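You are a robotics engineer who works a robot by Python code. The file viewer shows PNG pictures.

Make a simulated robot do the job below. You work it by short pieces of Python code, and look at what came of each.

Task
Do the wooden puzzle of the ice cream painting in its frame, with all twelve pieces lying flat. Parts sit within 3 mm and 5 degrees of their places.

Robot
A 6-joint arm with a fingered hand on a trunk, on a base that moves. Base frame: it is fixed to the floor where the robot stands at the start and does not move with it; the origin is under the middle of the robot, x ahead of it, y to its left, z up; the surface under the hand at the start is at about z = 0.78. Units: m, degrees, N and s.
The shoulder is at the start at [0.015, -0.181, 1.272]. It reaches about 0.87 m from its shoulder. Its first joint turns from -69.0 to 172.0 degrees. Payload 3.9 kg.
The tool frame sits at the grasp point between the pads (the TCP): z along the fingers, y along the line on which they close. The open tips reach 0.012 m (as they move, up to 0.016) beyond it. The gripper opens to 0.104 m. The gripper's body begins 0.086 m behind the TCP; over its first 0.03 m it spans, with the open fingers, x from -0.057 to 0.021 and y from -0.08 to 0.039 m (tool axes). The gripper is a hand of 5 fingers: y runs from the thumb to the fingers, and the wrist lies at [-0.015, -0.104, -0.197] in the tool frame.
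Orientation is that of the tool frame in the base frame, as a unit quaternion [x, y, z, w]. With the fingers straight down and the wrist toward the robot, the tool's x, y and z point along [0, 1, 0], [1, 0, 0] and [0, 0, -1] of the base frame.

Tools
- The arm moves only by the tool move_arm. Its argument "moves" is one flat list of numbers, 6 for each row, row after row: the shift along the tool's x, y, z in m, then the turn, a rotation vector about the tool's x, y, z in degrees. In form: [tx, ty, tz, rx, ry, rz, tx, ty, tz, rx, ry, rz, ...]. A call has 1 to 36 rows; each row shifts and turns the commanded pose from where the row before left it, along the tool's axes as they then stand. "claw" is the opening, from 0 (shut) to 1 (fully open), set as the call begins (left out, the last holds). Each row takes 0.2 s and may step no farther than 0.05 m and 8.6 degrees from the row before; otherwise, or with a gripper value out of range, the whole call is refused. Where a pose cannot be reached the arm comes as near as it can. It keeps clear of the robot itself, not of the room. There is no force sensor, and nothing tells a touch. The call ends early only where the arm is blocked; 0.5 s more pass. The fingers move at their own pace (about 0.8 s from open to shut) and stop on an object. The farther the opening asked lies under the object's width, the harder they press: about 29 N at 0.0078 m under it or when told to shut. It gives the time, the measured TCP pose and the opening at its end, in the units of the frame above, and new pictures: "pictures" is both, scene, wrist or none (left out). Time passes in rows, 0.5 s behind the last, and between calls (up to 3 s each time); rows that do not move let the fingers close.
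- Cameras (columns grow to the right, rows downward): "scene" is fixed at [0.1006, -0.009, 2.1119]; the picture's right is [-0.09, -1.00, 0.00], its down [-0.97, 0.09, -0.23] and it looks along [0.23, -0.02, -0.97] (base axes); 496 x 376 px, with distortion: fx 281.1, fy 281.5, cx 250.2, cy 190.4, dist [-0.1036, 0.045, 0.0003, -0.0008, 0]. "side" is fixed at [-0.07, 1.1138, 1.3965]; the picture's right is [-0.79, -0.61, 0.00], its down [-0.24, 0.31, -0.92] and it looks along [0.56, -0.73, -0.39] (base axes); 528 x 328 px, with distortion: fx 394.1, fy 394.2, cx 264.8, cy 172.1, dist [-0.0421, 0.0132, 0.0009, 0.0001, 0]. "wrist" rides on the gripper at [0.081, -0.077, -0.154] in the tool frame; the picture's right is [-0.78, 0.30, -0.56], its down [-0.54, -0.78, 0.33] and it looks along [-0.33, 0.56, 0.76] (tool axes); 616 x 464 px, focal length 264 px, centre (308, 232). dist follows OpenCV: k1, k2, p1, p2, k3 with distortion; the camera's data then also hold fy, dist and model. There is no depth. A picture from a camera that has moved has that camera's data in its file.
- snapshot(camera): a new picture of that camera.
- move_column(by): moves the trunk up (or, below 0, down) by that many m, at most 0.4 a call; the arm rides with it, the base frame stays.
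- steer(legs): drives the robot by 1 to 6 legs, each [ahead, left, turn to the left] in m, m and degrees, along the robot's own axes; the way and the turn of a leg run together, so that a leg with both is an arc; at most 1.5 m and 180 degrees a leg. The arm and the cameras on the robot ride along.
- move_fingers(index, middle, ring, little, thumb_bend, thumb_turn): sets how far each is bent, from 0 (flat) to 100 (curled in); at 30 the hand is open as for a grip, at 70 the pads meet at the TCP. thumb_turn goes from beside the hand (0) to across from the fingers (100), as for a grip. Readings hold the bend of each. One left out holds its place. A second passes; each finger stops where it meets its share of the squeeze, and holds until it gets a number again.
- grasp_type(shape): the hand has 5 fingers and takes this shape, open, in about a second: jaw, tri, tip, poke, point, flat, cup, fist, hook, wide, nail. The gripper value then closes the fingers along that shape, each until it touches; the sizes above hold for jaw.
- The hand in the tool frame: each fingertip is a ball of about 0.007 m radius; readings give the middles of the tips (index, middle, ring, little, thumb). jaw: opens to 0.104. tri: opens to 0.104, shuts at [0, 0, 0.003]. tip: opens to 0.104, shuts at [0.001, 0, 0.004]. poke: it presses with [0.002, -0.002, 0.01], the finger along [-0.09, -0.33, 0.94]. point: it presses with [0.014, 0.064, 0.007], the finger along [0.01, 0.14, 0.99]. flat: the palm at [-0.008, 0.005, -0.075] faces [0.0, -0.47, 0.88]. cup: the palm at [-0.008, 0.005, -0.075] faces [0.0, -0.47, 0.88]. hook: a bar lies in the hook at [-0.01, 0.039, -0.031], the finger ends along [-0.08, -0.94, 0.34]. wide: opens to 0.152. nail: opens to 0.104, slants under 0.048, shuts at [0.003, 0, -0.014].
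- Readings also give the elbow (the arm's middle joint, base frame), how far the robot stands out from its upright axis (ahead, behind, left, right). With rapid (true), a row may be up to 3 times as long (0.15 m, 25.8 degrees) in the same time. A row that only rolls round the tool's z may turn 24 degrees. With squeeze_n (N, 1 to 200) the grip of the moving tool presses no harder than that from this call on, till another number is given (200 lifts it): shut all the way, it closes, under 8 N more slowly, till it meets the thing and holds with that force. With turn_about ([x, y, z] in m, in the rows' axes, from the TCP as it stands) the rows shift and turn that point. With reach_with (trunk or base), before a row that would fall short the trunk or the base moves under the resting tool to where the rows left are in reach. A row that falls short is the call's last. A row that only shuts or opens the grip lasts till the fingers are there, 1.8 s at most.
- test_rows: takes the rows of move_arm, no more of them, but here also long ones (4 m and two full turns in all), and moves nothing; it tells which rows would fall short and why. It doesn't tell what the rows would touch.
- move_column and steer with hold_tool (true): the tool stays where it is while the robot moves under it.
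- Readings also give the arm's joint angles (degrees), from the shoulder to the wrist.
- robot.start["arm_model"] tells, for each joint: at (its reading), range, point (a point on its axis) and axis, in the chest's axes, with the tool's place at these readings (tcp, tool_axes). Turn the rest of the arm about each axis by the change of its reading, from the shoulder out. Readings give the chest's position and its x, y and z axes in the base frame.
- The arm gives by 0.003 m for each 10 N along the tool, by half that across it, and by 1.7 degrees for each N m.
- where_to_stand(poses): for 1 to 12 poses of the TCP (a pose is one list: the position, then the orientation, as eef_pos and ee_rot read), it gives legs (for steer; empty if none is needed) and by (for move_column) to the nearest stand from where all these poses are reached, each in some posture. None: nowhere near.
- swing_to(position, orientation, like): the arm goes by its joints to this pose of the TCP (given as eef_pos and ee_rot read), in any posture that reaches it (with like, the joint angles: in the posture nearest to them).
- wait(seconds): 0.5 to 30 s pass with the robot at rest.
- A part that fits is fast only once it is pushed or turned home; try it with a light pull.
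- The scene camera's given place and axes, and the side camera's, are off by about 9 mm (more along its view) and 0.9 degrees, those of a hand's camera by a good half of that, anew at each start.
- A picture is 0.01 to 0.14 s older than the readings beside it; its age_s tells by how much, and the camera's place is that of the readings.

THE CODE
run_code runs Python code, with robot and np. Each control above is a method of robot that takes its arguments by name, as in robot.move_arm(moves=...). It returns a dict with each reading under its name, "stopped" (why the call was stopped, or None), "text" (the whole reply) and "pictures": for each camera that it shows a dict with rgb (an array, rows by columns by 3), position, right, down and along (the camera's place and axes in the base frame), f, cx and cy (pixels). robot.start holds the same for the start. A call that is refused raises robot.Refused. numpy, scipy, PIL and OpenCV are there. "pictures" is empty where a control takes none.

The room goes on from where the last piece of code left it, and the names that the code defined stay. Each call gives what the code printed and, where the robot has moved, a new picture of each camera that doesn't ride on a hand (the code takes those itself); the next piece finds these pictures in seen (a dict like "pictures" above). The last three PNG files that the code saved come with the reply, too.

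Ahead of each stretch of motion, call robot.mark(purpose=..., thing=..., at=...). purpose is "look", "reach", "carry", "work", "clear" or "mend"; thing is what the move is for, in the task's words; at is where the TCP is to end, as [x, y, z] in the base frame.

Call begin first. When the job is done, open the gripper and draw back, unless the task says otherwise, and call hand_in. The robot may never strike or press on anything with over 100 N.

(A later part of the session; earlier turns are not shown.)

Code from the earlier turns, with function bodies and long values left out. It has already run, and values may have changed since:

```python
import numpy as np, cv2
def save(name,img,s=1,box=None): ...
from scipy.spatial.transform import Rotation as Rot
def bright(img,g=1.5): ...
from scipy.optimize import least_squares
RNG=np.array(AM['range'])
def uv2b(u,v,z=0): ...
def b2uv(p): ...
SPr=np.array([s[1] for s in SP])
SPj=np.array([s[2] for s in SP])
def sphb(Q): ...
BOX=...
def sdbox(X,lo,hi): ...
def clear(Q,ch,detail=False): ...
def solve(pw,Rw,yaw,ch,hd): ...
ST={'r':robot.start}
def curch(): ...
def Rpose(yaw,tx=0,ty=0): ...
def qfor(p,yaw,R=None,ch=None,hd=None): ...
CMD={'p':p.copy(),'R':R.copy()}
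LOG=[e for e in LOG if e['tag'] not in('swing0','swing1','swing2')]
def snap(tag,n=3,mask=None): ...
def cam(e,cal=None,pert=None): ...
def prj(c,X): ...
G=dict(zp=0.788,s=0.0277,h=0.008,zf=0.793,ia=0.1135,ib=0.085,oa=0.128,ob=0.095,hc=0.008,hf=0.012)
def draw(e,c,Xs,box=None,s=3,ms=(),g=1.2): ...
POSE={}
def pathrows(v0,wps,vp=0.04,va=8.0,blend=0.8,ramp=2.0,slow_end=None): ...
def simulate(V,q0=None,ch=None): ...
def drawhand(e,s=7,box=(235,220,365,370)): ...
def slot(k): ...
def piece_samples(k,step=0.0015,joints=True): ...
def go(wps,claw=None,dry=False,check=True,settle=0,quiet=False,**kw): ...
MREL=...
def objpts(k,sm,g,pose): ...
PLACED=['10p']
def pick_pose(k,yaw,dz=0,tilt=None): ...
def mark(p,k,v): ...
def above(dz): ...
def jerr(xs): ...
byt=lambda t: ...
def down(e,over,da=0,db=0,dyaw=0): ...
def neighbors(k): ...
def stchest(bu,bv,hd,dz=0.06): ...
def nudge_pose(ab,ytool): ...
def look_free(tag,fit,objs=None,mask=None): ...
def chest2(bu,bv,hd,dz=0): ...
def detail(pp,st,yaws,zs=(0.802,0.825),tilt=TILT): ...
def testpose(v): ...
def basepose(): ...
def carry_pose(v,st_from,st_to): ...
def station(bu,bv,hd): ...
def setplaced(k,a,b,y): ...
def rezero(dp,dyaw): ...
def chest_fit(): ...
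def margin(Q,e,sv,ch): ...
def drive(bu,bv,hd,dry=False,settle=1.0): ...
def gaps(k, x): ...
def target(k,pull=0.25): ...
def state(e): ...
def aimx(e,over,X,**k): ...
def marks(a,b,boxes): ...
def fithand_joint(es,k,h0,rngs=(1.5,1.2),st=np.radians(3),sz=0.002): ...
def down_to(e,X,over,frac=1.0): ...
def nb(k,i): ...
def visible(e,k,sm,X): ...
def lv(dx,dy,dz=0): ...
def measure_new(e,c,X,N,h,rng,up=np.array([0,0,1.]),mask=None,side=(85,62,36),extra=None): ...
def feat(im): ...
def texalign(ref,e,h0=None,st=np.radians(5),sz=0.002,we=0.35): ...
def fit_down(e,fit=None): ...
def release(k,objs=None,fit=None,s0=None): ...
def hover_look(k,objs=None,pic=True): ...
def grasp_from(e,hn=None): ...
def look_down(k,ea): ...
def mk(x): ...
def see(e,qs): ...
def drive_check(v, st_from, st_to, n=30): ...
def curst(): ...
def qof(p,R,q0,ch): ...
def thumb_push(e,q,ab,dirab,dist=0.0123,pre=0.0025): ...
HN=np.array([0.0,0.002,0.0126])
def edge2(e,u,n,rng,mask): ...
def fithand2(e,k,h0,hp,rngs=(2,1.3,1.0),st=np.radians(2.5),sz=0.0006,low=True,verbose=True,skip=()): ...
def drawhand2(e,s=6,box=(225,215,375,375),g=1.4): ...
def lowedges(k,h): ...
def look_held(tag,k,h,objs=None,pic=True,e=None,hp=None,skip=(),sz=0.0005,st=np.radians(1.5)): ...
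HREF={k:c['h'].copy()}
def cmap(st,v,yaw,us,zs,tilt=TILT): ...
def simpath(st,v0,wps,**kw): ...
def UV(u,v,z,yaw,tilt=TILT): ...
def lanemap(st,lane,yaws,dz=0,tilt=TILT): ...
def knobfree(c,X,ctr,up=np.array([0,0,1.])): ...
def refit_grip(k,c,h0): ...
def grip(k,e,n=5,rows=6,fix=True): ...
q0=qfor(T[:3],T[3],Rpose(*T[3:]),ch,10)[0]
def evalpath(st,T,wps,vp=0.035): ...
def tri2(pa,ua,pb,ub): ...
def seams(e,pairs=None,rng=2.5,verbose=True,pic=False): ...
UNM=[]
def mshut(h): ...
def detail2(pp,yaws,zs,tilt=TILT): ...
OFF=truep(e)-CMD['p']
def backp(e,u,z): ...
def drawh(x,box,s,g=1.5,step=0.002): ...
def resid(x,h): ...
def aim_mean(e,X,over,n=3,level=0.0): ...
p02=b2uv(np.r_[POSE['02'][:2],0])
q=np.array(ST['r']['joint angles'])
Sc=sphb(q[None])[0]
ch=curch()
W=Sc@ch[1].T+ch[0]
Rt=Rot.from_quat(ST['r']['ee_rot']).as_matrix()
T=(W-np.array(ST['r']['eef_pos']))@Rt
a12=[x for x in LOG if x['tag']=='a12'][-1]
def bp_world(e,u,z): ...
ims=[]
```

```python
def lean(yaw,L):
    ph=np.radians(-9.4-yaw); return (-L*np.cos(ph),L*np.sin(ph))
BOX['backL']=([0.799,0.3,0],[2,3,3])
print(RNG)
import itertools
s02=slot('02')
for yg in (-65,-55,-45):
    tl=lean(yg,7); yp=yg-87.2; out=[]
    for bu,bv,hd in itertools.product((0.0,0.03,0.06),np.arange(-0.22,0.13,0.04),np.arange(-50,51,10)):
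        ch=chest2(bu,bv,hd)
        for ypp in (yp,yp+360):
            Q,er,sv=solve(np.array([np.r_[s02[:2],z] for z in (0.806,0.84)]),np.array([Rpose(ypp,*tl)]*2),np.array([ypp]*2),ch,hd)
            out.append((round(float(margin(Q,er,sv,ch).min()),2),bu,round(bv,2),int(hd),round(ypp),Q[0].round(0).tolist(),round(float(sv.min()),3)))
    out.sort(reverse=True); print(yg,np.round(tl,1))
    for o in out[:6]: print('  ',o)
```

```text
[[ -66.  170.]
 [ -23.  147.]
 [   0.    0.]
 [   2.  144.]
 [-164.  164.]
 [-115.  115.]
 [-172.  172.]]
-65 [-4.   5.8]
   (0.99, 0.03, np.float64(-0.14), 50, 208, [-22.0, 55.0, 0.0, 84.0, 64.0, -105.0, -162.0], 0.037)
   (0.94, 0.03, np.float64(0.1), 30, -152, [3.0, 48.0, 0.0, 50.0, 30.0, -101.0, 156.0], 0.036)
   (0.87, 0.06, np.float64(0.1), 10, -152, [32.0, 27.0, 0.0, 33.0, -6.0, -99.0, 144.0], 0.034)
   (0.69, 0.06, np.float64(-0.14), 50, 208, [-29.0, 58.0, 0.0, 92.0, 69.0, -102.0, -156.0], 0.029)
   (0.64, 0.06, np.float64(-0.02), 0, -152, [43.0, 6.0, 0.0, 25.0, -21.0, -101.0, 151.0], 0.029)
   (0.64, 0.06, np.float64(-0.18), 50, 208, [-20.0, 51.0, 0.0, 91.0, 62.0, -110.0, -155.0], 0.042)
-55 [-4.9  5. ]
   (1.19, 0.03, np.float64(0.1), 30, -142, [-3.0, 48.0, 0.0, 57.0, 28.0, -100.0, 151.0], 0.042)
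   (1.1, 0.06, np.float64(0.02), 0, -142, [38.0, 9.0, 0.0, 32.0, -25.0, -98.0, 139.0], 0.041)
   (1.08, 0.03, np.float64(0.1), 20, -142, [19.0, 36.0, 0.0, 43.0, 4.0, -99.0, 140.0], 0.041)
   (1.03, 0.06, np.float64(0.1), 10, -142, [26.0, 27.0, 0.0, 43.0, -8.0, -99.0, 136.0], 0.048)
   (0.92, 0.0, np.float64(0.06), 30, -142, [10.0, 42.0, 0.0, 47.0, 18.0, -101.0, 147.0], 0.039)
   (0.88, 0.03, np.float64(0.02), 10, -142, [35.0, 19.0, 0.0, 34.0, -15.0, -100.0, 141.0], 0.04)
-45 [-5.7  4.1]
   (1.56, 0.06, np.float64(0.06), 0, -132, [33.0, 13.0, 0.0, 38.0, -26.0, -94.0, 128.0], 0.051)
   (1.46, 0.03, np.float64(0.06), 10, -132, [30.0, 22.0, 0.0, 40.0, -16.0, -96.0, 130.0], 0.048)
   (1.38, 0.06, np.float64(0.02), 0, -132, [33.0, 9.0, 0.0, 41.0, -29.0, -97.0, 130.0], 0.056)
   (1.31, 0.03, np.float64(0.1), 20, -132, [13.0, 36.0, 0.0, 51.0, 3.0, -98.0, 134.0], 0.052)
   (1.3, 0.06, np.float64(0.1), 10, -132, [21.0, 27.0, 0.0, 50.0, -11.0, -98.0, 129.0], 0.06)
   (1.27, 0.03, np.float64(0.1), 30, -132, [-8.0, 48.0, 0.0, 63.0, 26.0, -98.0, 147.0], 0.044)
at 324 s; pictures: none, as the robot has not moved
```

```python
k='02'; YG=-57; TL=tuple(np.round(lean(YG,8.5),1)); print(TL)
hov=pick_pose(k,YG,0.022,tilt=TL); gp=pick_pose(k,YG,0.0,tilt=TL); print(hov,b2uv(hov[:3]))
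def evalp(st,T,wps,vp=0.035):
    ch=chest2(*st); V=np.vstack([T[None],pathrows(T,wps,vp=vp)]); Q,er,sv=solve(V[:,:3],np.array([Rpose(*v[3:]) for v in V]),V[:,3],ch,st[2]); d=clear(Q,ch,True); d.pop('table')
    return 'er %.4f q1 %.0f q2 %.0f..%.0f el %.0f q6 %.0f sv %.3f dq %.0f '%(er.max(),Q[:,0].min(),Q[:,1].min(),Q[:,1].max(),Q[:,3].min(),Q[:,5].max(),sv.min(),np.abs(np.diff(Q,axis=0)).max())+' '.join('%s %.3f@%d'%(kk,x.min(),x.argmin()) for kk,x in d.items() if x.min()<0.045)
for st in [(0.055,0.70,20),(0.055,0.74,20),(0.055,0.78,20),(0.055,0.66,25),(0.055,0.70,25),(0.055,0.62,30),(0.055,0.66,30),(0.055,0.58,35),(0.055,0.62,35)]:
    T=UV(0.45,0.45,0.88,-45,TL)
    wps=[UV(0.50,0.45,0.845,-48,TL),UV(0.57,0.45,0.826,-50,TL),UV(0.66,0.48,0.821,-52,TL),UV(0.725,0.56,0.82,-55,TL),hov,gp]
    print(st,evalp(st,T,wps))
```

```text
(np.float64(-5.7), np.float64(6.3))
[  0.83482001   0.4733087    0.81804772 -57.          -5.7          6.3       ] [0.74419613 0.60590239 0.81804772]
(0.055, 0.7, 20) er 0.0000 q1 -45 q2 8..32 el 39 q6 -58 sv 0.051 dq 9 backwall 0.023@14 shelf 0.035@10 cards 0.004@14 backL 0.021@14 self 0.028@13
(0.055, 0.74, 20) er 0.0000 q1 -58 q2 12..54 el 44 q6 -58 sv 0.023 dq 9 backwall 0.023@14 shelf 0.035@10 cards 0.006@14 backL 0.021@14 self 0.039@14
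(0.055, 0.78, 20) er 0.0436 q1 -75 q2 16..78 el 47 q6 -57 sv 0.011 dq 21 backwall 0.023@14 shelf 0.035@10 cards 0.008@14 backL 0.021@14
(0.055, 0.66, 25) er 0.0000 q1 -43 q2 9..26 el 41 q6 -61 sv 0.059 dq 9 backwall 0.023@14 shelf 0.035@10 cards 0.003@14 backL 0.021@14 self 0.030@13
(0.055, 0.7, 25) er 0.0000 q1 -54 q2 13..41 el 46 q6 -62 sv 0.038 dq 8 backwall 0.023@14 shelf 0.035@10 cards 0.005@14 backL 0.021@14 self 0.042@14
(0.055, 0.62, 30) er 0.0000 q1 -41 q2 10..24 el 41 q6 -65 sv 0.063 dq 10 backwall 0.023@14 shelf 0.034@10 cards 0.002@14 backL 0.021@14 self 0.029@0
(0.055, 0.66, 30) er 0.0000 q1 -51 q2 14..32 el 48 q6 -65 sv 0.049 dq 8 backwall 0.023@14 shelf 0.034@10 cards 0.003@14 backL 0.021@14 self 0.044@13
(0.055, 0.58, 35) er 0.0000 q1 -39 q2 9..23 el 41 q6 -67 sv 0.062 dq 10 backwall 0.023@14 shelf 0.034@10 cards 0.001@14 backL 0.021@14 self 0.004@0
(0.055, 0.62, 35) er 0.0000 q1 -48 q2 15..30 el 49 q6 -68 sv 0.059 dq 9 backwall 0.023@14 shelf 0.034@10 cards 0.002@14 backL 0.021@14 self 0.042@0
at 324 s; pictures: none, as the robot has not moved
```

```python
def who(st,v,box):
    ch=chest2(*st); q,er,sv=qfor(v[:3],v[3],Rpose(*v[3:]),ch,st[2]); U=b2uv(sphb(q[None])@ch[1].T+ch[0])[0]; d=sdbox(U,*BOX[box])-SPr
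    for i in np.argsort(d)[:4]: print('  sphere',i,'j',SPj[i],'r',SPr[i],U[i].round(3),round(d[i],3))
who((0.055,0.70,25),gp,'cards')
out=[]
for st in [(0.055,0.70,20),(0.055,0.74,20),(0.055,0.80,20),(0.055,0.70,25),(0.055,0.76,25),(0.055,0.66,30),(0.055,0.80,12),(0.055,0.86,12)]:
  ch=chest2(*st)
  for yg in (-55,-60,-65,-70):
    for L in (0,2,3.5,5,6.5):
      for L2 in (0,-4,4):
        a=np.array(lean(yg,L))+np.array(lean(yg+90,L2)); g=pick_pose(k,yg,0,tilt=tuple(a)); g[:3]+=OFF
        q,er,sv=qfor(g[:3],yg,Rpose(*g[3:]),ch,st[2]); d=clear(q[None],ch,True)
        if er<5e-4: out.append((round(min(d['backL'][0]+0.004,d['cards'][0]),4),st,yg,L,L2,a.round(1).tolist(),round(d['backL'][0],3),round(d['cards'][0],3),round(d['shelf'][0],3),round(sv,3),q[3].round(0)))
out.sort(reverse=True)
for o in out[:25]: print(o)
```

```text
sphere 18 j 4 r 0.05 [0.602 0.709 0.934] 0.005
  sphere 17 j 4 r 0.05 [0.604 0.706 0.937] 0.009
  sphere 16 j 4 r 0.033 [0.604 0.706 0.937] 0.026
  sphere 15 j 4 r 0.033 [0.575 0.692 0.947] 0.026
(np.float64(0.0221), (0.055, 0.86, 12), -65, 6.5, 4, [-7.0, 3.1], np.float64(0.018), np.float64(0.023), np.float64(0.055), np.float64(0.033), np.float64(23.0))
(np.float64(0.0221), (0.055, 0.8, 20), -65, 6.5, 4, [-7.0, 3.1], np.float64(0.018), np.float64(0.023), np.float64(0.055), np.float64(0.055), np.float64(37.0))
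(np.float64(0.022), (0.055, 0.86, 12), -65, 6.5, 0, [-3.7, 5.4], np.float64(0.018), np.float64(0.032), np.float64(0.049), np.float64(0.04), np.float64(28.0))
(np.float64(0.022), (0.055, 0.8, 20), -65, 6.5, 0, [-3.7, 5.4], np.float64(0.018), np.float64(0.03), np.float64(0.049), np.float64(0.061), np.float64(41.0))
(np.float64(0.022), (0.055, 0.8, 12), -65, 6.5, 0, [-3.7, 5.4], np.float64(0.018), np.float64(0.029), np.float64(0.049), np.float64(0.036), np.float64(25.0))
(np.float64(0.022), (0.055, 0.76, 25), -65, 6.5, 0, [-3.7, 5.4], np.float64(0.018), np.float64(0.028), np.float64(0.049), np.float64(0.068), np.float64(46.0))
(np.float64(0.022), (0.055, 0.74, 20), -65, 6.5, 0, [-3.7, 5.4], np.float64(0.018), np.float64(0.027), np.float64(0.049), np.float64(0.054), np.float64(36.0))
(np.float64(0.022), (0.055, 0.7, 25), -65, 6.5, 0, [-3.7, 5.4], np.float64(0.018), np.float64(0.026), np.float64(0.049), np.float64(0.059), np.float64(39.0))
(np.float64(0.022), (0.055, 0.7, 20), -65, 6.5, 0, [-3.7, 5.4], np.float64(0.018), np.float64(0.025), np.float64(0.049), np.float64(0.044), np.float64(29.0))
(np.float64(0.022), (0.055, 0.66, 30), -65, 6.5, 0, [-3.7, 5.4], np.float64(0.018), np.float64(0.024), np.float64(0.049), np.float64(0.061), np.float64(41.0))
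(np.float64(0.0219), (0.055, 0.86, 12), -65, 6.5, -4, [-0.4, 7.6], np.float64(0.018), np.float64(0.041), np.float64(0.045), np.float64(0.045), np.float64(32.0))
(np.float64(0.0219), (0.055, 0.8, 20), -65, 6.5, -4, [-0.4, 7.6], np.float64(0.018), np.float64(0.037), np.float64(0.045), np.float64(0.067), np.float64(45.0))
(np.float64(0.0219), (0.055, 0.8, 12), -65, 6.5, -4, [-0.4, 7.6], np.float64(0.018), np.float64(0.037), np.float64(0.045), np.float64(0.043), np.float64(30.0))
(np.float64(0.0219), (0.055, 0.76, 25), -65, 6.5, -4, [-0.4, 7.6], np.float64(0.018), np.float64(0.035), np.float64(0.045), np.float64(0.074), np.float64(50.0))
(np.float64(0.0219), (0.055, 0.74, 20), -65, 6.5, -4, [-0.4, 7.6], np.float64(0.018), np.float64(0.035), np.float64(0.045), np.float64(0.061), np.float64(40.0))
(np.float64(0.0219), (0.055, 0.7, 25), -65, 6.5, -4, [-0.4, 7.6], np.float64(0.018), np.float64(0.033), np.float64(0.045), np.float64(0.066), np.float64(44.0))
(np.float64(0.0219), (0.055, 0.7, 20), -65, 6.5, -4, [-0.4, 7.6], np.float64(0.018), np.float64(0.033), np.float64(0.045), np.float64(0.052), np.float64(35.0))
(np.float64(0.0219), (0.055, 0.66, 30), -65, 6.5, -4, [-0.4, 7.6], np.float64(0.018), np.float64(0.031), np.float64(0.045), np.float64(0.068), np.float64(46.0))
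(np.float64(0.0213), (0.055, 0.76, 25), -65, 6.5, 4, [-7.0, 3.1], np.float64(0.018), np.float64(0.021), np.float64(0.055), np.float64(0.062), np.float64(42.0))
(np.float64(0.0203), (0.055, 0.86, 12), -65, 5, 4, [-6.1, 1.9], np.float64(0.016), np.float64(0.029), np.float64(0.053), np.float64(0.027), np.float64(20.0))
(np.float64(0.0203), (0.055, 0.8, 20), -65, 5, 4, [-6.1, 1.9], np.float64(0.016), np.float64(0.029), np.float64(0.053), np.float64(0.052), np.float64(36.0))
(np.float64(0.0203), (0.055, 0.8, 12), -65, 5, 4, [-6.1, 1.9], np.float64(0.016), np.float64(0.025), np.float64(0.053), np.float64(0.018), np.float64(13.0))
(np.float64(0.0203), (0.055, 0.76, 25), -65, 5, 4, [-6.1, 1.9], np.float64(0.016), np.float64(0.027), np.float64(0.053), np.float64(0.059), np.float64(41.0))
(np.float64(0.0203), (0.055, 0.74, 20), -65, 5, 4, [-6.1, 1.9], np.float64(0.016), np.float64(0.026), np.float64(0.053), np.float64(0.041), np.float64(28.0))
(np.float64(0.0203), (0.055, 0.7, 25), -65, 5, 4, [-6.1, 1.9], np.float64(0.016), np.float64(0.025), np.float64(0.053), np.float64(0.047), np.float64(32.0))
at 324 s; pictures: none, as the robot has not moved
```

```python
YG=-63; TL=(-2.6,6.0)
hov=pick_pose(k,YG,0.022,tilt=TL); gp=pick_pose(k,YG,0.0,tilt=TL)
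for st in [(0.055,0.70,25),(0.055,0.67,28),(0.055,0.74,22),(0.04,0.685,24),(0.07,0.715,26),(0.04,0.715,26),(0.07,0.685,24)]:
    T=UV(0.45,0.44,0.88,-50,TL)
    wps=[UV(0.51,0.44,0.845,-53,TL),UV(0.58,0.44,0.826,-56,TL),UV(0.68,0.48,0.821,-60,TL),UV(0.735,0.56,0.82,-63,TL),hov,gp]
    print(st,evalp(st,T,wps))
out=[]
for bu,bv,hd in itertools.product((0.03,0.045,0.06),np.arange(0.06,0.25,0.02),np.arange(5,46,5)):
    ms=[]
    for du,dv in ((0,0),(0.012,0.012),(-0.012,0.012),(0.012,-0.012),(-0.012,-0.012)):
        ch=chest2(bu+du,bv+dv,hd); yy=np.array([-144,-156,-144,-156.])
        Q,er,sv=solve(np.array([np.r_[s02[:2],z] for z in (0.806,0.806,0.84,0.84)]),np.array([Rpose(y,*TL) for y in yy]),yy,ch,hd)
        ms.append(margin(Q,er,sv,ch).min())
        if du==0: q0=Q[1].round(0).tolist()
    out.append((round(float(min(ms)),2),round(float(ms[0]),2),bu,round(float(bv),2),int(hd),q0))
out.sort(reverse=True)
for o in out[:10]: print(o)
```

```text
(0.055, 0.7, 25) er 0.0000 q1 -57 q2 13..49 el 43 q6 -65 sv 0.026 dq 8 backwall 0.023@14 shelf 0.028@9 cards 0.021@14 backL 0.021@14
(0.055, 0.67, 28) er 0.0000 q1 -52 q2 13..38 el 43 q6 -67 sv 0.039 dq 8 backwall 0.023@14 shelf 0.028@9 cards 0.019@14 backL 0.021@14
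(0.055, 0.74, 22) er 0.0145 q1 -79 q2 14..86 el 43 q6 -62 sv 0.008 dq 20 backwall 0.023@14 shelf 0.028@9 cards 0.022@14 backL 0.021@14
(0.04, 0.685, 24) er 0.0000 q1 -47 q2 11..40 el 30 q6 -60 sv 0.040 dq 10 backwall 0.023@14 shelf 0.028@9 cards 0.019@14 backL 0.021@14
(0.07, 0.715, 26) er 0.0004 q1 -73 q2 15..68 el 52 q6 -68 sv 0.000 dq 11 backwall 0.023@14 shelf 0.028@9 cards 0.021@14 backL 0.021@14
(0.04, 0.715, 26) er 0.0093 q1 -69 q2 15..71 el 39 q6 -62 sv 0.004 dq 15 backwall 0.023@14 shelf 0.028@9 cards 0.021@14 backL 0.021@14
(0.07, 0.685, 24) er 0.0000 q1 -51 q2 10..36 el 45 q6 -67 sv 0.042 dq 8 backwall 0.023@14 shelf 0.028@9 cards 0.021@14 backL 0.021@14 self 0.032@14
(0.55, 0.95, 0.06, 0.12, 25, [3.0, 46.0, 0.0, 54.0, 30.0, -103.0, 158.0])
(0.54, 0.96, 0.06, 0.14, 25, [4.0, 47.0, 0.0, 50.0, 29.0, -100.0, 155.0])
(0.48, 0.69, 0.045, 0.1, 25, [9.0, 44.0, 0.0, 50.0, 25.0, -104.0, 156.0])
(0.36, 0.66, 0.06, 0.12, 20, [14.0, 40.0, 0.0, 47.0, 17.0, -103.0, 152.0])
(0.35, 0.89, 0.045, 0.12, 25, [10.0, 45.0, 0.0, 46.0, 24.0, -101.0, 154.0])
(0.33, 0.87, 0.03, 0.1, 30, [4.0, 48.0, 0.0, 49.0, 33.0, -101.0, 158.0])
(0.31, 0.66, 0.06, 0.1, 25, [2.0, 45.0, 0.0, 58.0, 30.0, -105.0, 160.0])
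(0.25, 0.54, 0.03, 0.08, 25, [15.0, 41.0, 0.0, 45.0, 20.0, -104.0, 155.0])
(0.23, 0.6, 0.045, 0.1, 20, [20.0, 38.0, 0.0, 42.0, 12.0, -102.0, 151.0])
(0.2, 0.4, 0.045, 0.08, 25, [8.0, 42.0, 0.0, 54.0, 24.0, -106.0, 159.0])
at 324 s; pictures: none, as the robot has not moved
```

```python
STP=(0.055,0.68,25); STQ=(0.055,0.125,25); st0=curst()
Tp=UV(0.445,0.44,0.89,-48,TL)
T0=carry_pose(Tp,station(*STP),station(*st0)); print(b2uv(T0[:3]),T0[3:])
drive_check(T0,st0,STP)
res=[]
for w1 in [(0.54,-0.30,0.855,105),(0.56,-0.26,0.855,95)]:
  for w2 in [(0.58,-0.22,0.865,60),(0.56,-0.22,0.865,60),(0.60,-0.24,0.865,50),(0.56,-0.26,0.865,50),(0.53,-0.22,0.865,50)]:
    for w3 in [(0.56,-0.26,0.88,0),(0.52,-0.28,0.88,0),(0.52,-0.24,0.88,-10),(0.48,-0.28,0.88,-10)]:
        wps=[above(0.03)]+[UV(*w) for w in (w1,w2,w3)]+[T0]
        V=pathrows(CMD['v'],wps); Q,er,jm,cl=simulate(V)
        res.append((float(np.abs(np.diff(Q,axis=0)).max().round(0)),float(round(er,4)),float(round(jm,1)),float(Q[:,1].max().round(0)),float(Q[:,5].max().round(0)),float(np.abs(np.diff(Q,axis=0)).sum().round(0)),len(V),w1,w2,w3,cl))
res.sort(key=lambda r:(r[0],r[5]))
for r_ in res[:8]: print(r_)
```

```text
[ 0.42744977 -0.25216859  0.89      ] [-50.9  -2.6   6. ]
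q [-53.  42.   0. 132. -16. -79. 113.] er 0.0000 {'sill': 0.054, 'candle': 0.055, 'flame': 0.051}
(49.0, 0.0946, -89.5, 107.0, 79.0, 1037.0, 27, (0.54, -0.3, 0.855, 105), (0.56, -0.26, 0.865, 50), (0.56, -0.26, 0.88, 0), {})
(61.0, 0.0843, -184.0, 100.0, -4.0, 969.0, 27, (0.54, -0.3, 0.855, 105), (0.56, -0.26, 0.865, 50), (0.52, -0.28, 0.88, 0), {'sill': (0.056, 26), 'casing': (0.048, 22)})
(62.0, 0.0867, -47.2, 106.0, 79.0, 963.0, 27, (0.56, -0.26, 0.855, 95), (0.58, -0.22, 0.865, 60), (0.56, -0.26, 0.88, 0), {})
(62.0, 0.0865, -47.2, 106.0, 79.0, 971.0, 27, (0.54, -0.3, 0.855, 105), (0.58, -0.22, 0.865, 60), (0.56, -0.26, 0.88, 0), {})
(62.0, 0.0949, -184.0, 103.0, -2.0, 1048.0, 27, (0.54, -0.3, 0.855, 105), (0.53, -0.22, 0.865, 50), (0.52, -0.28, 0.88, 0), {'sill': (0.056, 26), 'casing': (0.049, 20)})
(68.0, 0.0673, -185.6, 98.0, -2.0, 1050.0, 27, (0.56, -0.26, 0.855, 95), (0.56, -0.26, 0.865, 50), (0.52, -0.24, 0.88, -10), {'sill': (0.056, 26), 'casing': (0.051, 23)})
(69.0, 0.0905, -80.8, 106.0, 79.0, 1072.0, 27, (0.56, -0.26, 0.855, 95), (0.56, -0.22, 0.865, 60), (0.56, -0.26, 0.88, 0), {})
(72.0, 0.0688, -185.9, 107.0, -3.0, 1081.0, 27, (0.54, -0.3, 0.855, 105), (0.53, -0.22, 0.865, 50), (0.56, -0.26, 0.88, 0), {'sill': (0.056, 26), 'casing': (0.052, 24)})
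at 324 s; pictures: none, as the robot has not moved
```

```python
for u_,v_,z_,y_ in [(0.55,0.43,0.885,-50),(0.58,0.43,0.86,-52),(0.60,0.43,0.85,-55),(0.62,0.43,0.845,-55),(0.60,0.43,0.86,-55),(0.57,0.43,0.875,-52),(0.60,0.40,0.85,-50),(0.44,0.40,0.89,-30)]:
    Tp=UV(u_,v_,z_,y_,TL); T0=carry_pose(Tp,station(*STP),station(*st0)); print((u_,v_,z_,y_),b2uv(T0[:3]).round(3),end=' ')
    drive_check(T0,st0,STP,n=80)
```

```text
(0.55, 0.43, 0.885, -50) [ 0.532 -0.267  0.885] q [-38.  52.   0. 119.  -1. -77. 112.] er 0.0000 {'sill': 0.055, 'candle': 0.041, 'flame': 0.029}
(0.58, 0.43, 0.86, -52) [ 0.562 -0.269  0.86 ] q [-27.  42.   0. 109.  -3. -76. 102.] er 0.0000 {'shelf': 0.06, 'candle': 0.029, 'easel': 0.045, 'flame': 0.035}
(0.6, 0.43, 0.85, -55) [ 0.582 -0.27   0.85 ] q [-21.  39.   0. 104.  -4. -77.  99.] er 0.0000 {'shelf': 0.056, 'bracket': 0.044, 'candle': 0.042, 'easel': 0.035, 'flame': 0.052}
(0.62, 0.43, 0.845, -55) [ 0.602 -0.271  0.845] q [-17.  38.   0.  99.  -4. -75.  97.] er 0.0000 {'shelf': 0.042, 'bracket': 0.035, 'candle': 0.06, 'easel': 0.03}
(0.6, 0.43, 0.86, -55) [ 0.582 -0.27   0.86 ] q [-22.  40.   0. 106.  -3. -78. 100.] er 0.0000 {'shelf': 0.051, 'bracket': 0.038, 'candle': 0.046, 'easel': 0.045, 'flame': 0.056}
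(0.57, 0.43, 0.875, -52) [ 0.552 -0.268  0.875] q [-31.  46.   0. 114.  -2. -78. 106.] er 0.0000 {'shelf': 0.053, 'candle': 0.035, 'flame': 0.033}
(0.6, 0.4, 0.85, -50) [ 0.58 -0.3   0.85] q [-29.  48.   0. 104.   1. -68. 104.] er 0.0000 {'shelf': 0.059, 'bracket': 0.052, 'candle': 0.041, 'easel': 0.035, 'flame': 0.051}
(0.44, 0.4, 0.89, -30) [ 0.42  -0.292  0.89 ] q [-80.  76.   0. 126. -35. -58. 155.] er 0.0867 {'casing': 0.052, 'candle': 0.053, 'easel': 0.059, 'flame': 0.055}
at 324 s; pictures: none, as the robot has not moved
```

```python
Tp=UV(0.605,0.43,0.853,-55,TL); T0=carry_pose(Tp,station(*STP),station(*st0)); drive_check(T0,st0,STP,n=80)
res=[]
for w1 in [(0.54,-0.30,0.85,105),(0.56,-0.26,0.85,95)]:
  for w2 in [(0.58,-0.22,0.85,60),(0.62,-0.24,0.85,50),(0.60,-0.24,0.85,50),(0.60,-0.20,0.85,50)]:
    for w3 in [(0.62,-0.25,0.85,0),(0.66,-0.25,0.85,0),(0.60,-0.22,0.85,-10),(0.63,-0.22,0.85,-10)]:
        wps=[above(0.03)]+[UV(*w) for w in (w1,w2,w3)]+[T0]
        V=pathrows(CMD['v'],wps); Q,er,jm,cl=simulate(V)
        res.append((float(np.abs(np.diff(Q,axis=0)).max().round(0)),float(round(er,4)),float(round(jm,1)),float(Q[:,1].max().round(0)),float(Q[:,5].max().round(0)),float(np.abs(np.diff(Q,axis=0)).sum().round(0)),len(V),w1,w2,w3,cl))
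res.sort(key=lambda r:(r[0],r[5]))
for r_ in res[:8]: print(r_)
```

```text
q [-20.  39.   0. 103.  -4. -77.  99.] er 0.0000 {'shelf': 0.05, 'bracket': 0.039, 'candle': 0.048, 'easel': 0.038, 'flame': 0.058}
(14.0, 0.0, 9.6, 65.0, -32.0, 617.0, 28, (0.56, -0.26, 0.85, 95), (0.6, -0.2, 0.85, 50), (0.66, -0.25, 0.85, 0), {})
(15.0, 0.0, 9.6, 65.0, -32.0, 612.0, 28, (0.56, -0.26, 0.85, 95), (0.6, -0.2, 0.85, 50), (0.63, -0.22, 0.85, -10), {})
(15.0, 0.0, 9.6, 67.0, -32.0, 625.0, 28, (0.54, -0.3, 0.85, 105), (0.6, -0.2, 0.85, 50), (0.63, -0.22, 0.85, -10), {})
(15.0, 0.0, 9.6, 67.0, -32.0, 630.0, 28, (0.54, -0.3, 0.85, 105), (0.6, -0.2, 0.85, 50), (0.66, -0.25, 0.85, 0), {})
(15.0, 0.0, 9.6, 68.0, -27.0, 645.0, 28, (0.56, -0.26, 0.85, 95), (0.58, -0.22, 0.85, 60), (0.66, -0.25, 0.85, 0), {})
(15.0, 0.0, 9.6, 69.0, -27.0, 655.0, 28, (0.54, -0.3, 0.85, 105), (0.58, -0.22, 0.85, 60), (0.66, -0.25, 0.85, 0), {})
(16.0, 0.0, 9.6, 65.0, -30.0, 612.0, 28, (0.56, -0.26, 0.85, 95), (0.62, -0.24, 0.85, 50), (0.66, -0.25, 0.85, 0), {})
(16.0, 0.0, 9.6, 66.0, -30.0, 622.0, 28, (0.54, -0.3, 0.85, 105), (0.62, -0.24, 0.85, 50), (0.66, -0.25, 0.85, 0), {})
at 324 s; pictures: none, as the robot has not moved
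```

```python
mark('reach','02',gp)
wps=[above(0.03)]+[UV(*w) for w in ((0.56,-0.26,0.85,95),(0.6,-0.2,0.85,50),(0.63,-0.22,0.85,-10))]+[T0]
go(wps,settle=1)
ev=snap('v11',mask=MREL); ev['placed']=list(PLACED)
save('b.png',draw(ev,cam(ev),[],(0,0,616,464),2,g=1.3))
drive(*STP,dry=True)
```

```text
rows 29 ikerr 0.0000 jm 9.6 {} qend [-20.  40.   0. 103.  -3. -76.  99.] maxdq 15.0
t 330.7 stop None p [0.5355, -0.365, 0.8573] uv [ 0.5889 -0.2706  0.8573] yaw -57.8 z [ 0.114  0.008 -0.993] w 0.0233 q [-19.7, 40.1, 0.0, 103.4, -3.5, -77.4, 98.8] trunk [-0.432, 0.026] base [0.0506, -0.0012, 22.1]
  meas-cmd mm [ 2.  -0.7  4.3] deg [-0.54 -0.09  0.2 ]
leg [0.372 0.561] 2.9 {'shelf': 0.047, 'bracket': 0.034, 'candle': 0.053, 'easel': 0.047}
at 331 s; pictures: scene, side, b.png
```

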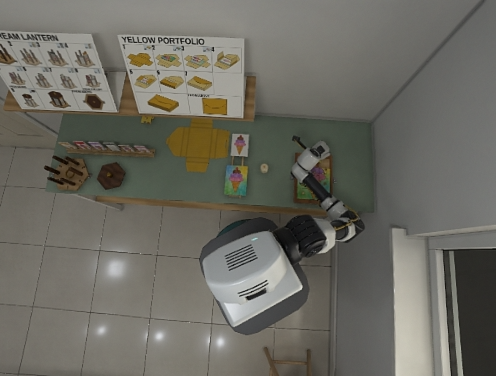

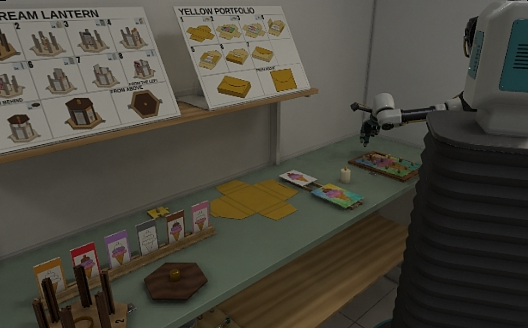

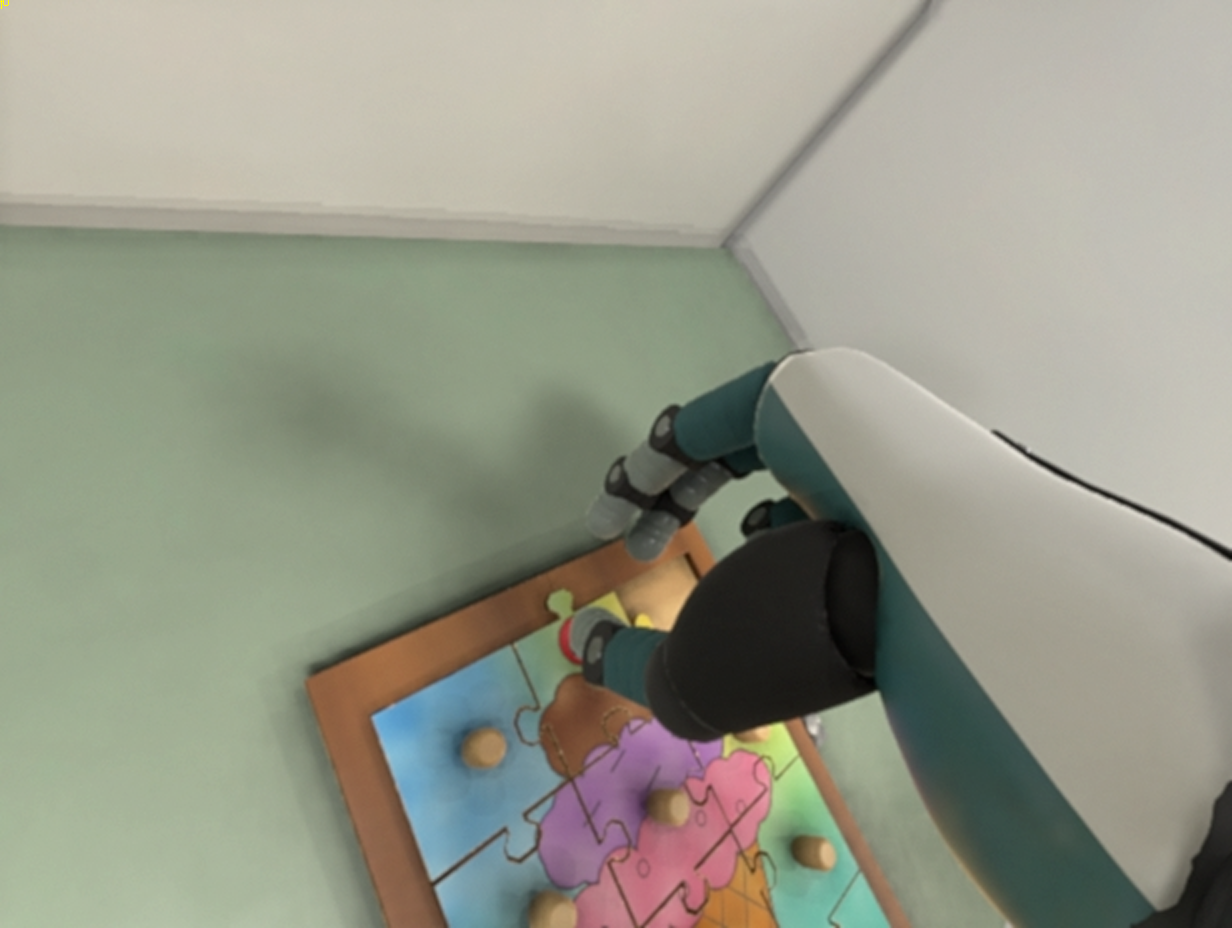

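```python
drive(*STP)
print(curst(),b2uv(CMD['p']),CMD['v'][3:])
et=snap('t02',mask=MREL); et['placed']=list(PLACED)
X=np.array([uv2b(0.80,v,0.7805) for v in np.arange(0.3,1.0,0.01)])
save('b.png',draw(et,cam(et),[X,objpts('02',piece_samples('02',0.003),G,POSE['02'])[0]],(0,0,616,464),2,g=1.3))
```

```text
leg [0.372 0.561] 2.9 {'shelf': 0.047, 'bracket': 0.034, 'candle': 0.053, 'easel': 0.047}
t 334.8 stop None p [0.6734, 0.3296, 0.8575] uv [0.609  0.4373 0.8575] yaw -54.4 z [ 0.117  0.015 -0.993] w 0.0233 q [-19.8, 40.0, 0.0, 103.5, -3.6, -77.5, 98.8] trunk [-0.432, 0.026] base [0.1636, 0.6703, 25.7]
  base uv [0.0495 0.6882 0.    ]
(np.float64(0.049523860740931264), np.float64(0.6881965106111139), 25.7) [0.6064317  0.43741546 0.853     ] [-54.60970104  -2.6          6.        ]
at 335 s; pictures: scene, side, b.png
```

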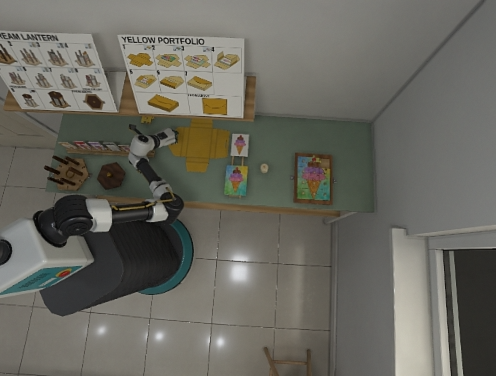

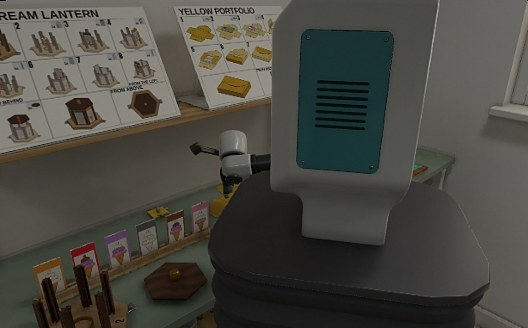

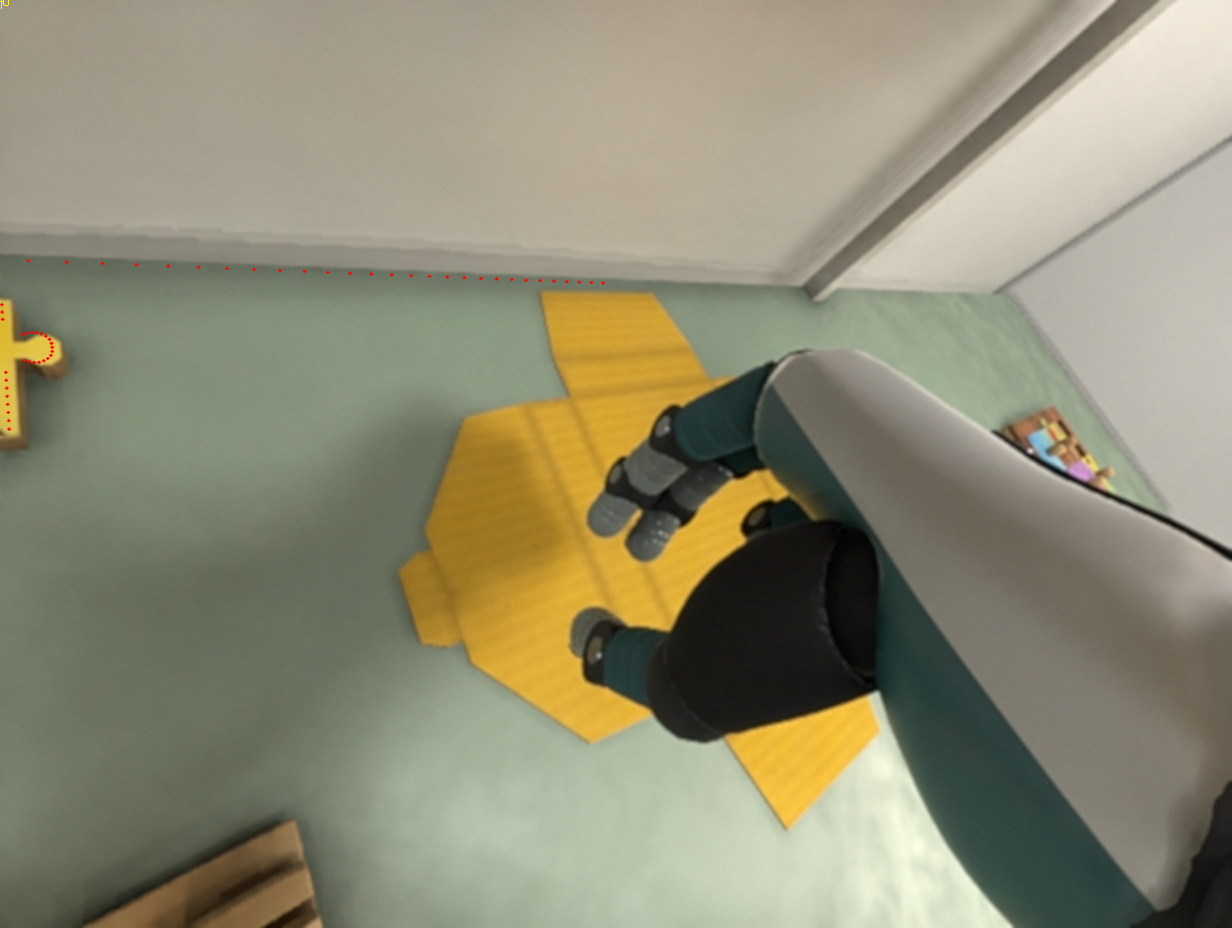

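```python
hov=pick_pose(k,YG,0.022,tilt=TL); hov[:3]+=uv2b(0.0,-0.002,0)-uv2b(0,0,0)
LANE=[UV(0.66,0.46,0.824,-58,TL),UV(0.725,0.545,0.82,-62,TL)]
V=pathrows(CMD['v'],LANE+[hov],vp=0.03); Q,er,jm,cl=simulate(V); print(len(V),er,jm,cl,Q[-1].round(0))
d=clear(Q,curch(),True)
for kk in ('shelf','cards','backL','self'): print(kk,(d[kk]*1e3).round(0))
go(LANE+[hov],vp=0.03,dry=True);
```

```text
10 1.7683679555779158e-05 35.86697630767178 {'backwall': (0.023, 9), 'shelf': (0.027, 4), 'cards': (0.031, 5), 'backL': (0.021, 9), 'self': (0.047, 9)} [ 30.  13.   0.  46. -30. -69.  94.]
shelf [45. 36. 31. 28. 27. 28. 29. 30. 30. 30.]
cards [60. 54. 42. 33. 32. 31. 34. 37. 39. 40.]
backL [149. 132. 109.  90.  72.  55.  40.  30.  23.  21.]
self [146. 132. 117. 103.  89.  74.  61.  53.  48.  47.]
rows 10 ikerr 0.0000 jm 35.9 {'backwall': (0.023, 9), 'shelf': (0.027, 4), 'cards': (0.031, 5), 'backL': (0.021, 9), 'self': (0.047, 9)} qend [ 30.  13.   0.  46. -30. -69.  94.] maxdq 8.0
every row is in reach
fingertips at the last pose, as now bent (base frame): [[0.854, 0.459, 0.82], [0.838, 0.451, 0.818], [0.805, 0.467, 0.874], [0.794, 0.463, 0.88], [0.829, 0.489, 0.818]]
at 335 s; pictures: scene, side
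```

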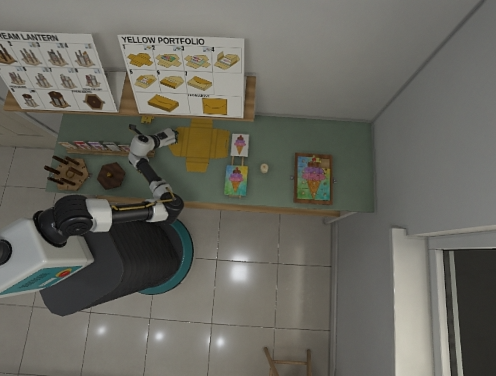

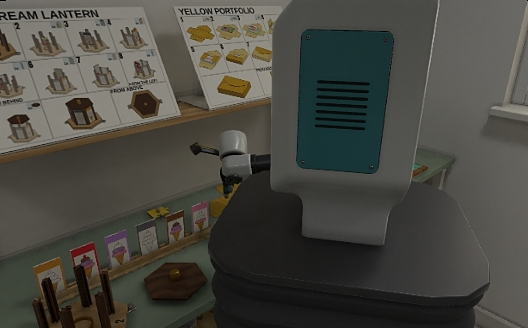

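```python
go(LANE+[hov],vp=0.03,settle=2)
ea=hover_look(k,pic=False)
save('b.png',np.hstack([drawhand(ea,4,(180,170,420,410)),cv2.resize(draw(ea,cam(ea),[X],(80,0,544,464),2,g=1.3),(960,960))]))
```

```text
rows 12 ikerr 0.0000 jm 35.9 {'backwall': (0.023, 9), 'shelf': (0.027, 4), 'cards': (0.031, 5), 'backL': (0.021, 9), 'self': (0.047, 9)} qend [ 30.  13.   0.  46. -30. -69.  94.] maxdq 8.0
t 338.4 stop None p [0.8349, 0.4712, 0.8237] uv [0.7446 0.6038 0.8237] yaw -62.7 z [ 0.12  -0.002 -0.993] w 0.0233 q [29.2, 12.7, 0.0, 49.0, -30.0, -70.1, 93.4] trunk [-0.432, 0.026] base [0.1636, 0.6703, 25.7]
  meas-cmd mm [-0.2  0.1  5.5] deg [-0.55 -0.34  0.43]
inhand [-0.56  1.65 34.46] [140.23  -6.18   3.02] +- [0.1  0.11 0.26] [0.14 0.23 0.31] n [50 17 23 50] med 0.04
moved from expected [-1.4  0.9  0.3] -0.1
at 338 s; pictures: scene, side, b.png
```

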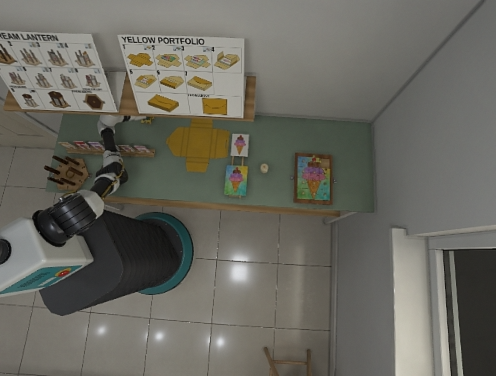

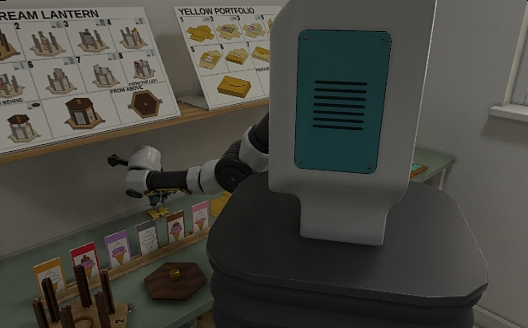

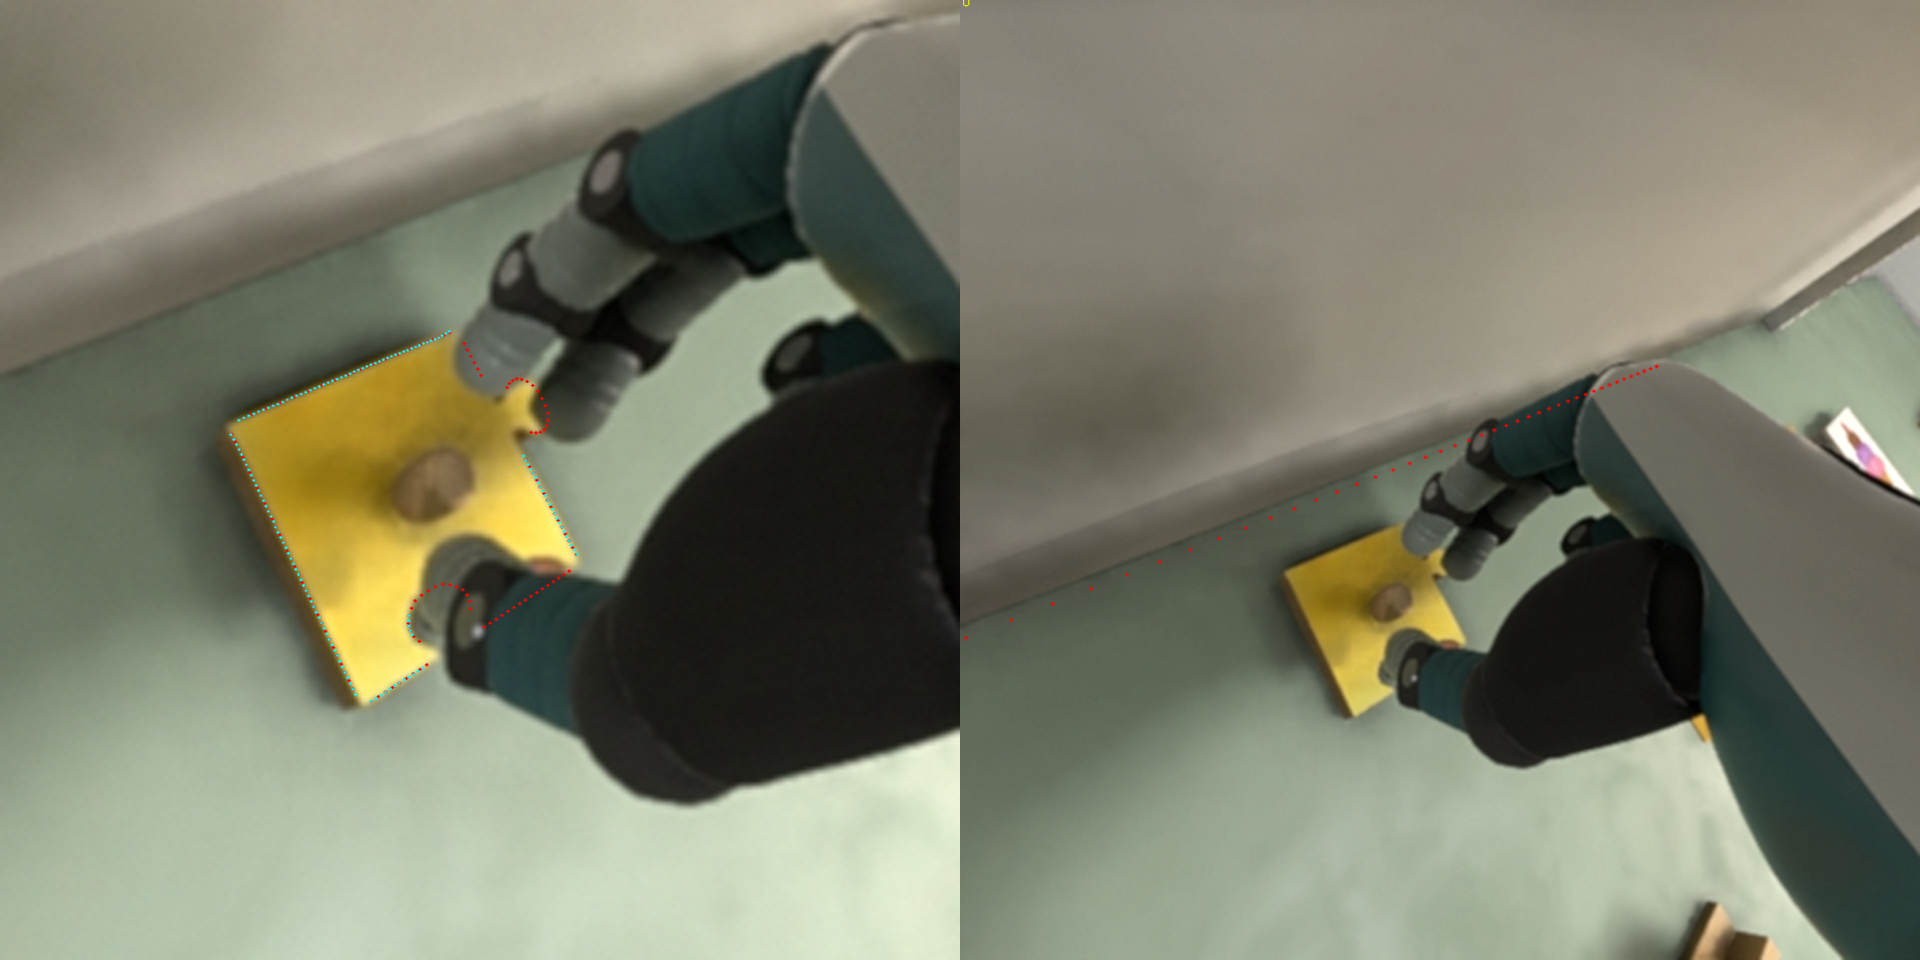

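```python
HN0=HN.copy(); HN=np.array([-0.001,0.002,0.0131])
v=grasp_from(ea); go([v],settle=1,vp=0.012)
eg=look_down(k,ea); save('b.png',drawhand(eg,4,(180,170,420,410)))
```

```text
rows 5 ikerr 0.0000 jm 35.4 {'backwall': (0.02, 3), 'shelf': (0.033, 0), 'cards': (0.022, 3), 'backL': (0.018, 3), 'self': (0.046, 0)} qend [ 32.  12.   0.  38. -32. -64.  97.] maxdq 3.0
t 339.8 stop None p [0.8407, 0.4725, 0.802] uv [0.7501 0.6061 0.802 ] yaw -62.7 z [ 0.119  0.002 -0.993] w 0.022 q [31.7, 12.2, 0.0, 40.5, -31.9, -64.9, 96.6] trunk [-0.432, 0.026] base [0.1636, 0.6703, 25.7]
  meas-cmd mm [2.8 0.9 5. ] deg [-0.33 -0.29  0.44]
inhand [-2.01  1.96 13.31] [140.23  -6.11   3.05] +- [0.23 0.35 0.68] [0.2  0.4  0.37] n [50  0 13 37] med 0.07
  knob off aim [-1.  -0.   0.2]
at 340 s; pictures: scene, side, b.png
```

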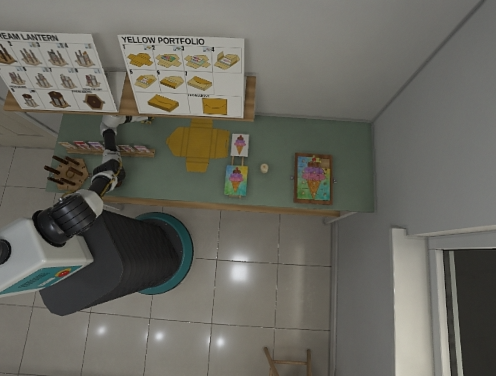

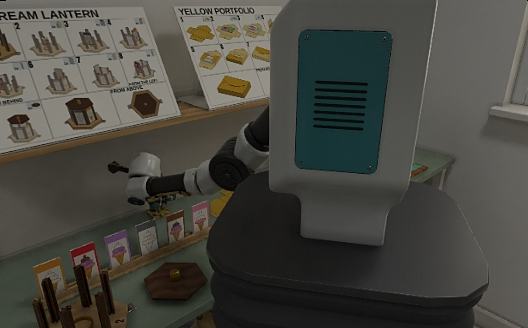

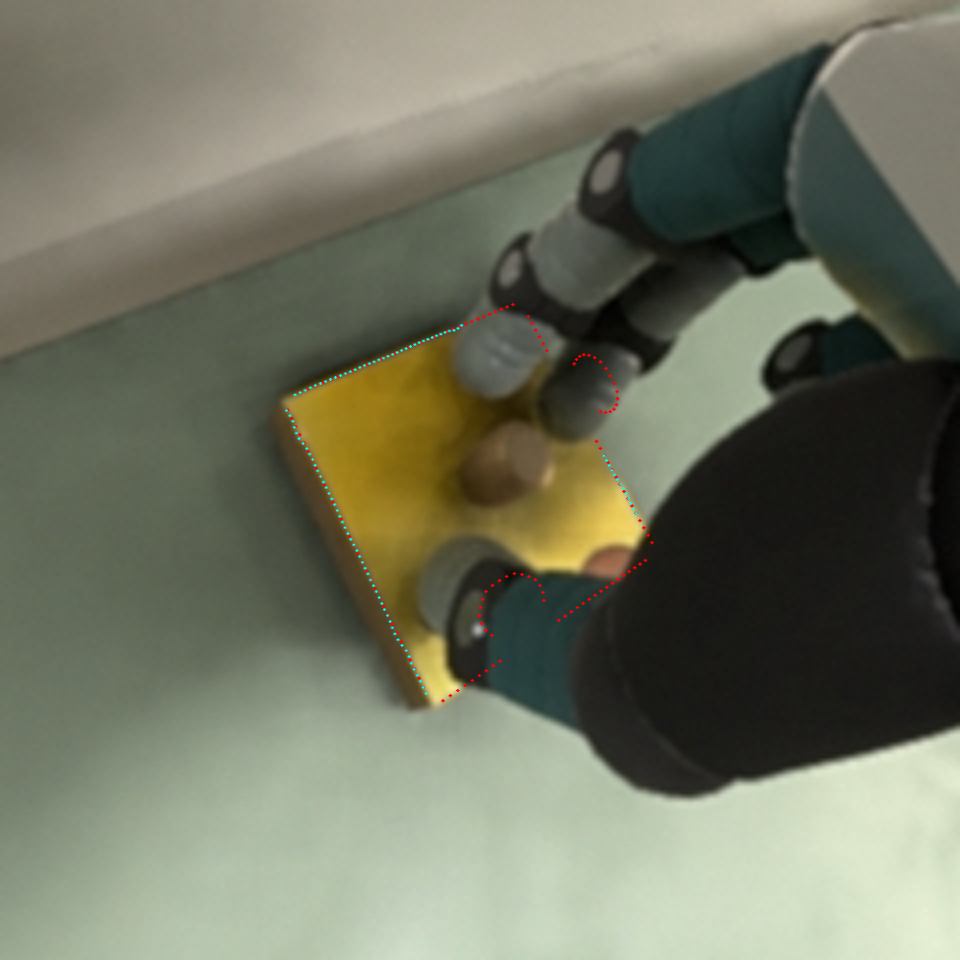

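```python
UNM[:]=[]
c=grip(k,eg,5)
print(HREF[k][:3]*1e3,np.degrees(HREF[k][3:]))
save('b.png',np.hstack([drawh(eg,(240,230,360,360),8),drawh(c,(240,230,360,360),8)]))
```

```text
width 0.0051 [[0.0085, 0.0094, 0.0038], [-0.0091, 0.0108, 0.0036], [-0.0002, -0.0092, 0.0032]]
inhand2 [-2.03  2.79 12.52] [139.92  -5.6    3.05] +- [0.1 0.1 0.2] [0.22 0.35 0.41] n [50 13  7 35] 7 med 0.04 low 0.19
[-2.03077483  2.79123933 12.52021   ] [139.92312299  -5.60363934   3.05020582]
at 342 s; pictures: scene, side, b.png
```

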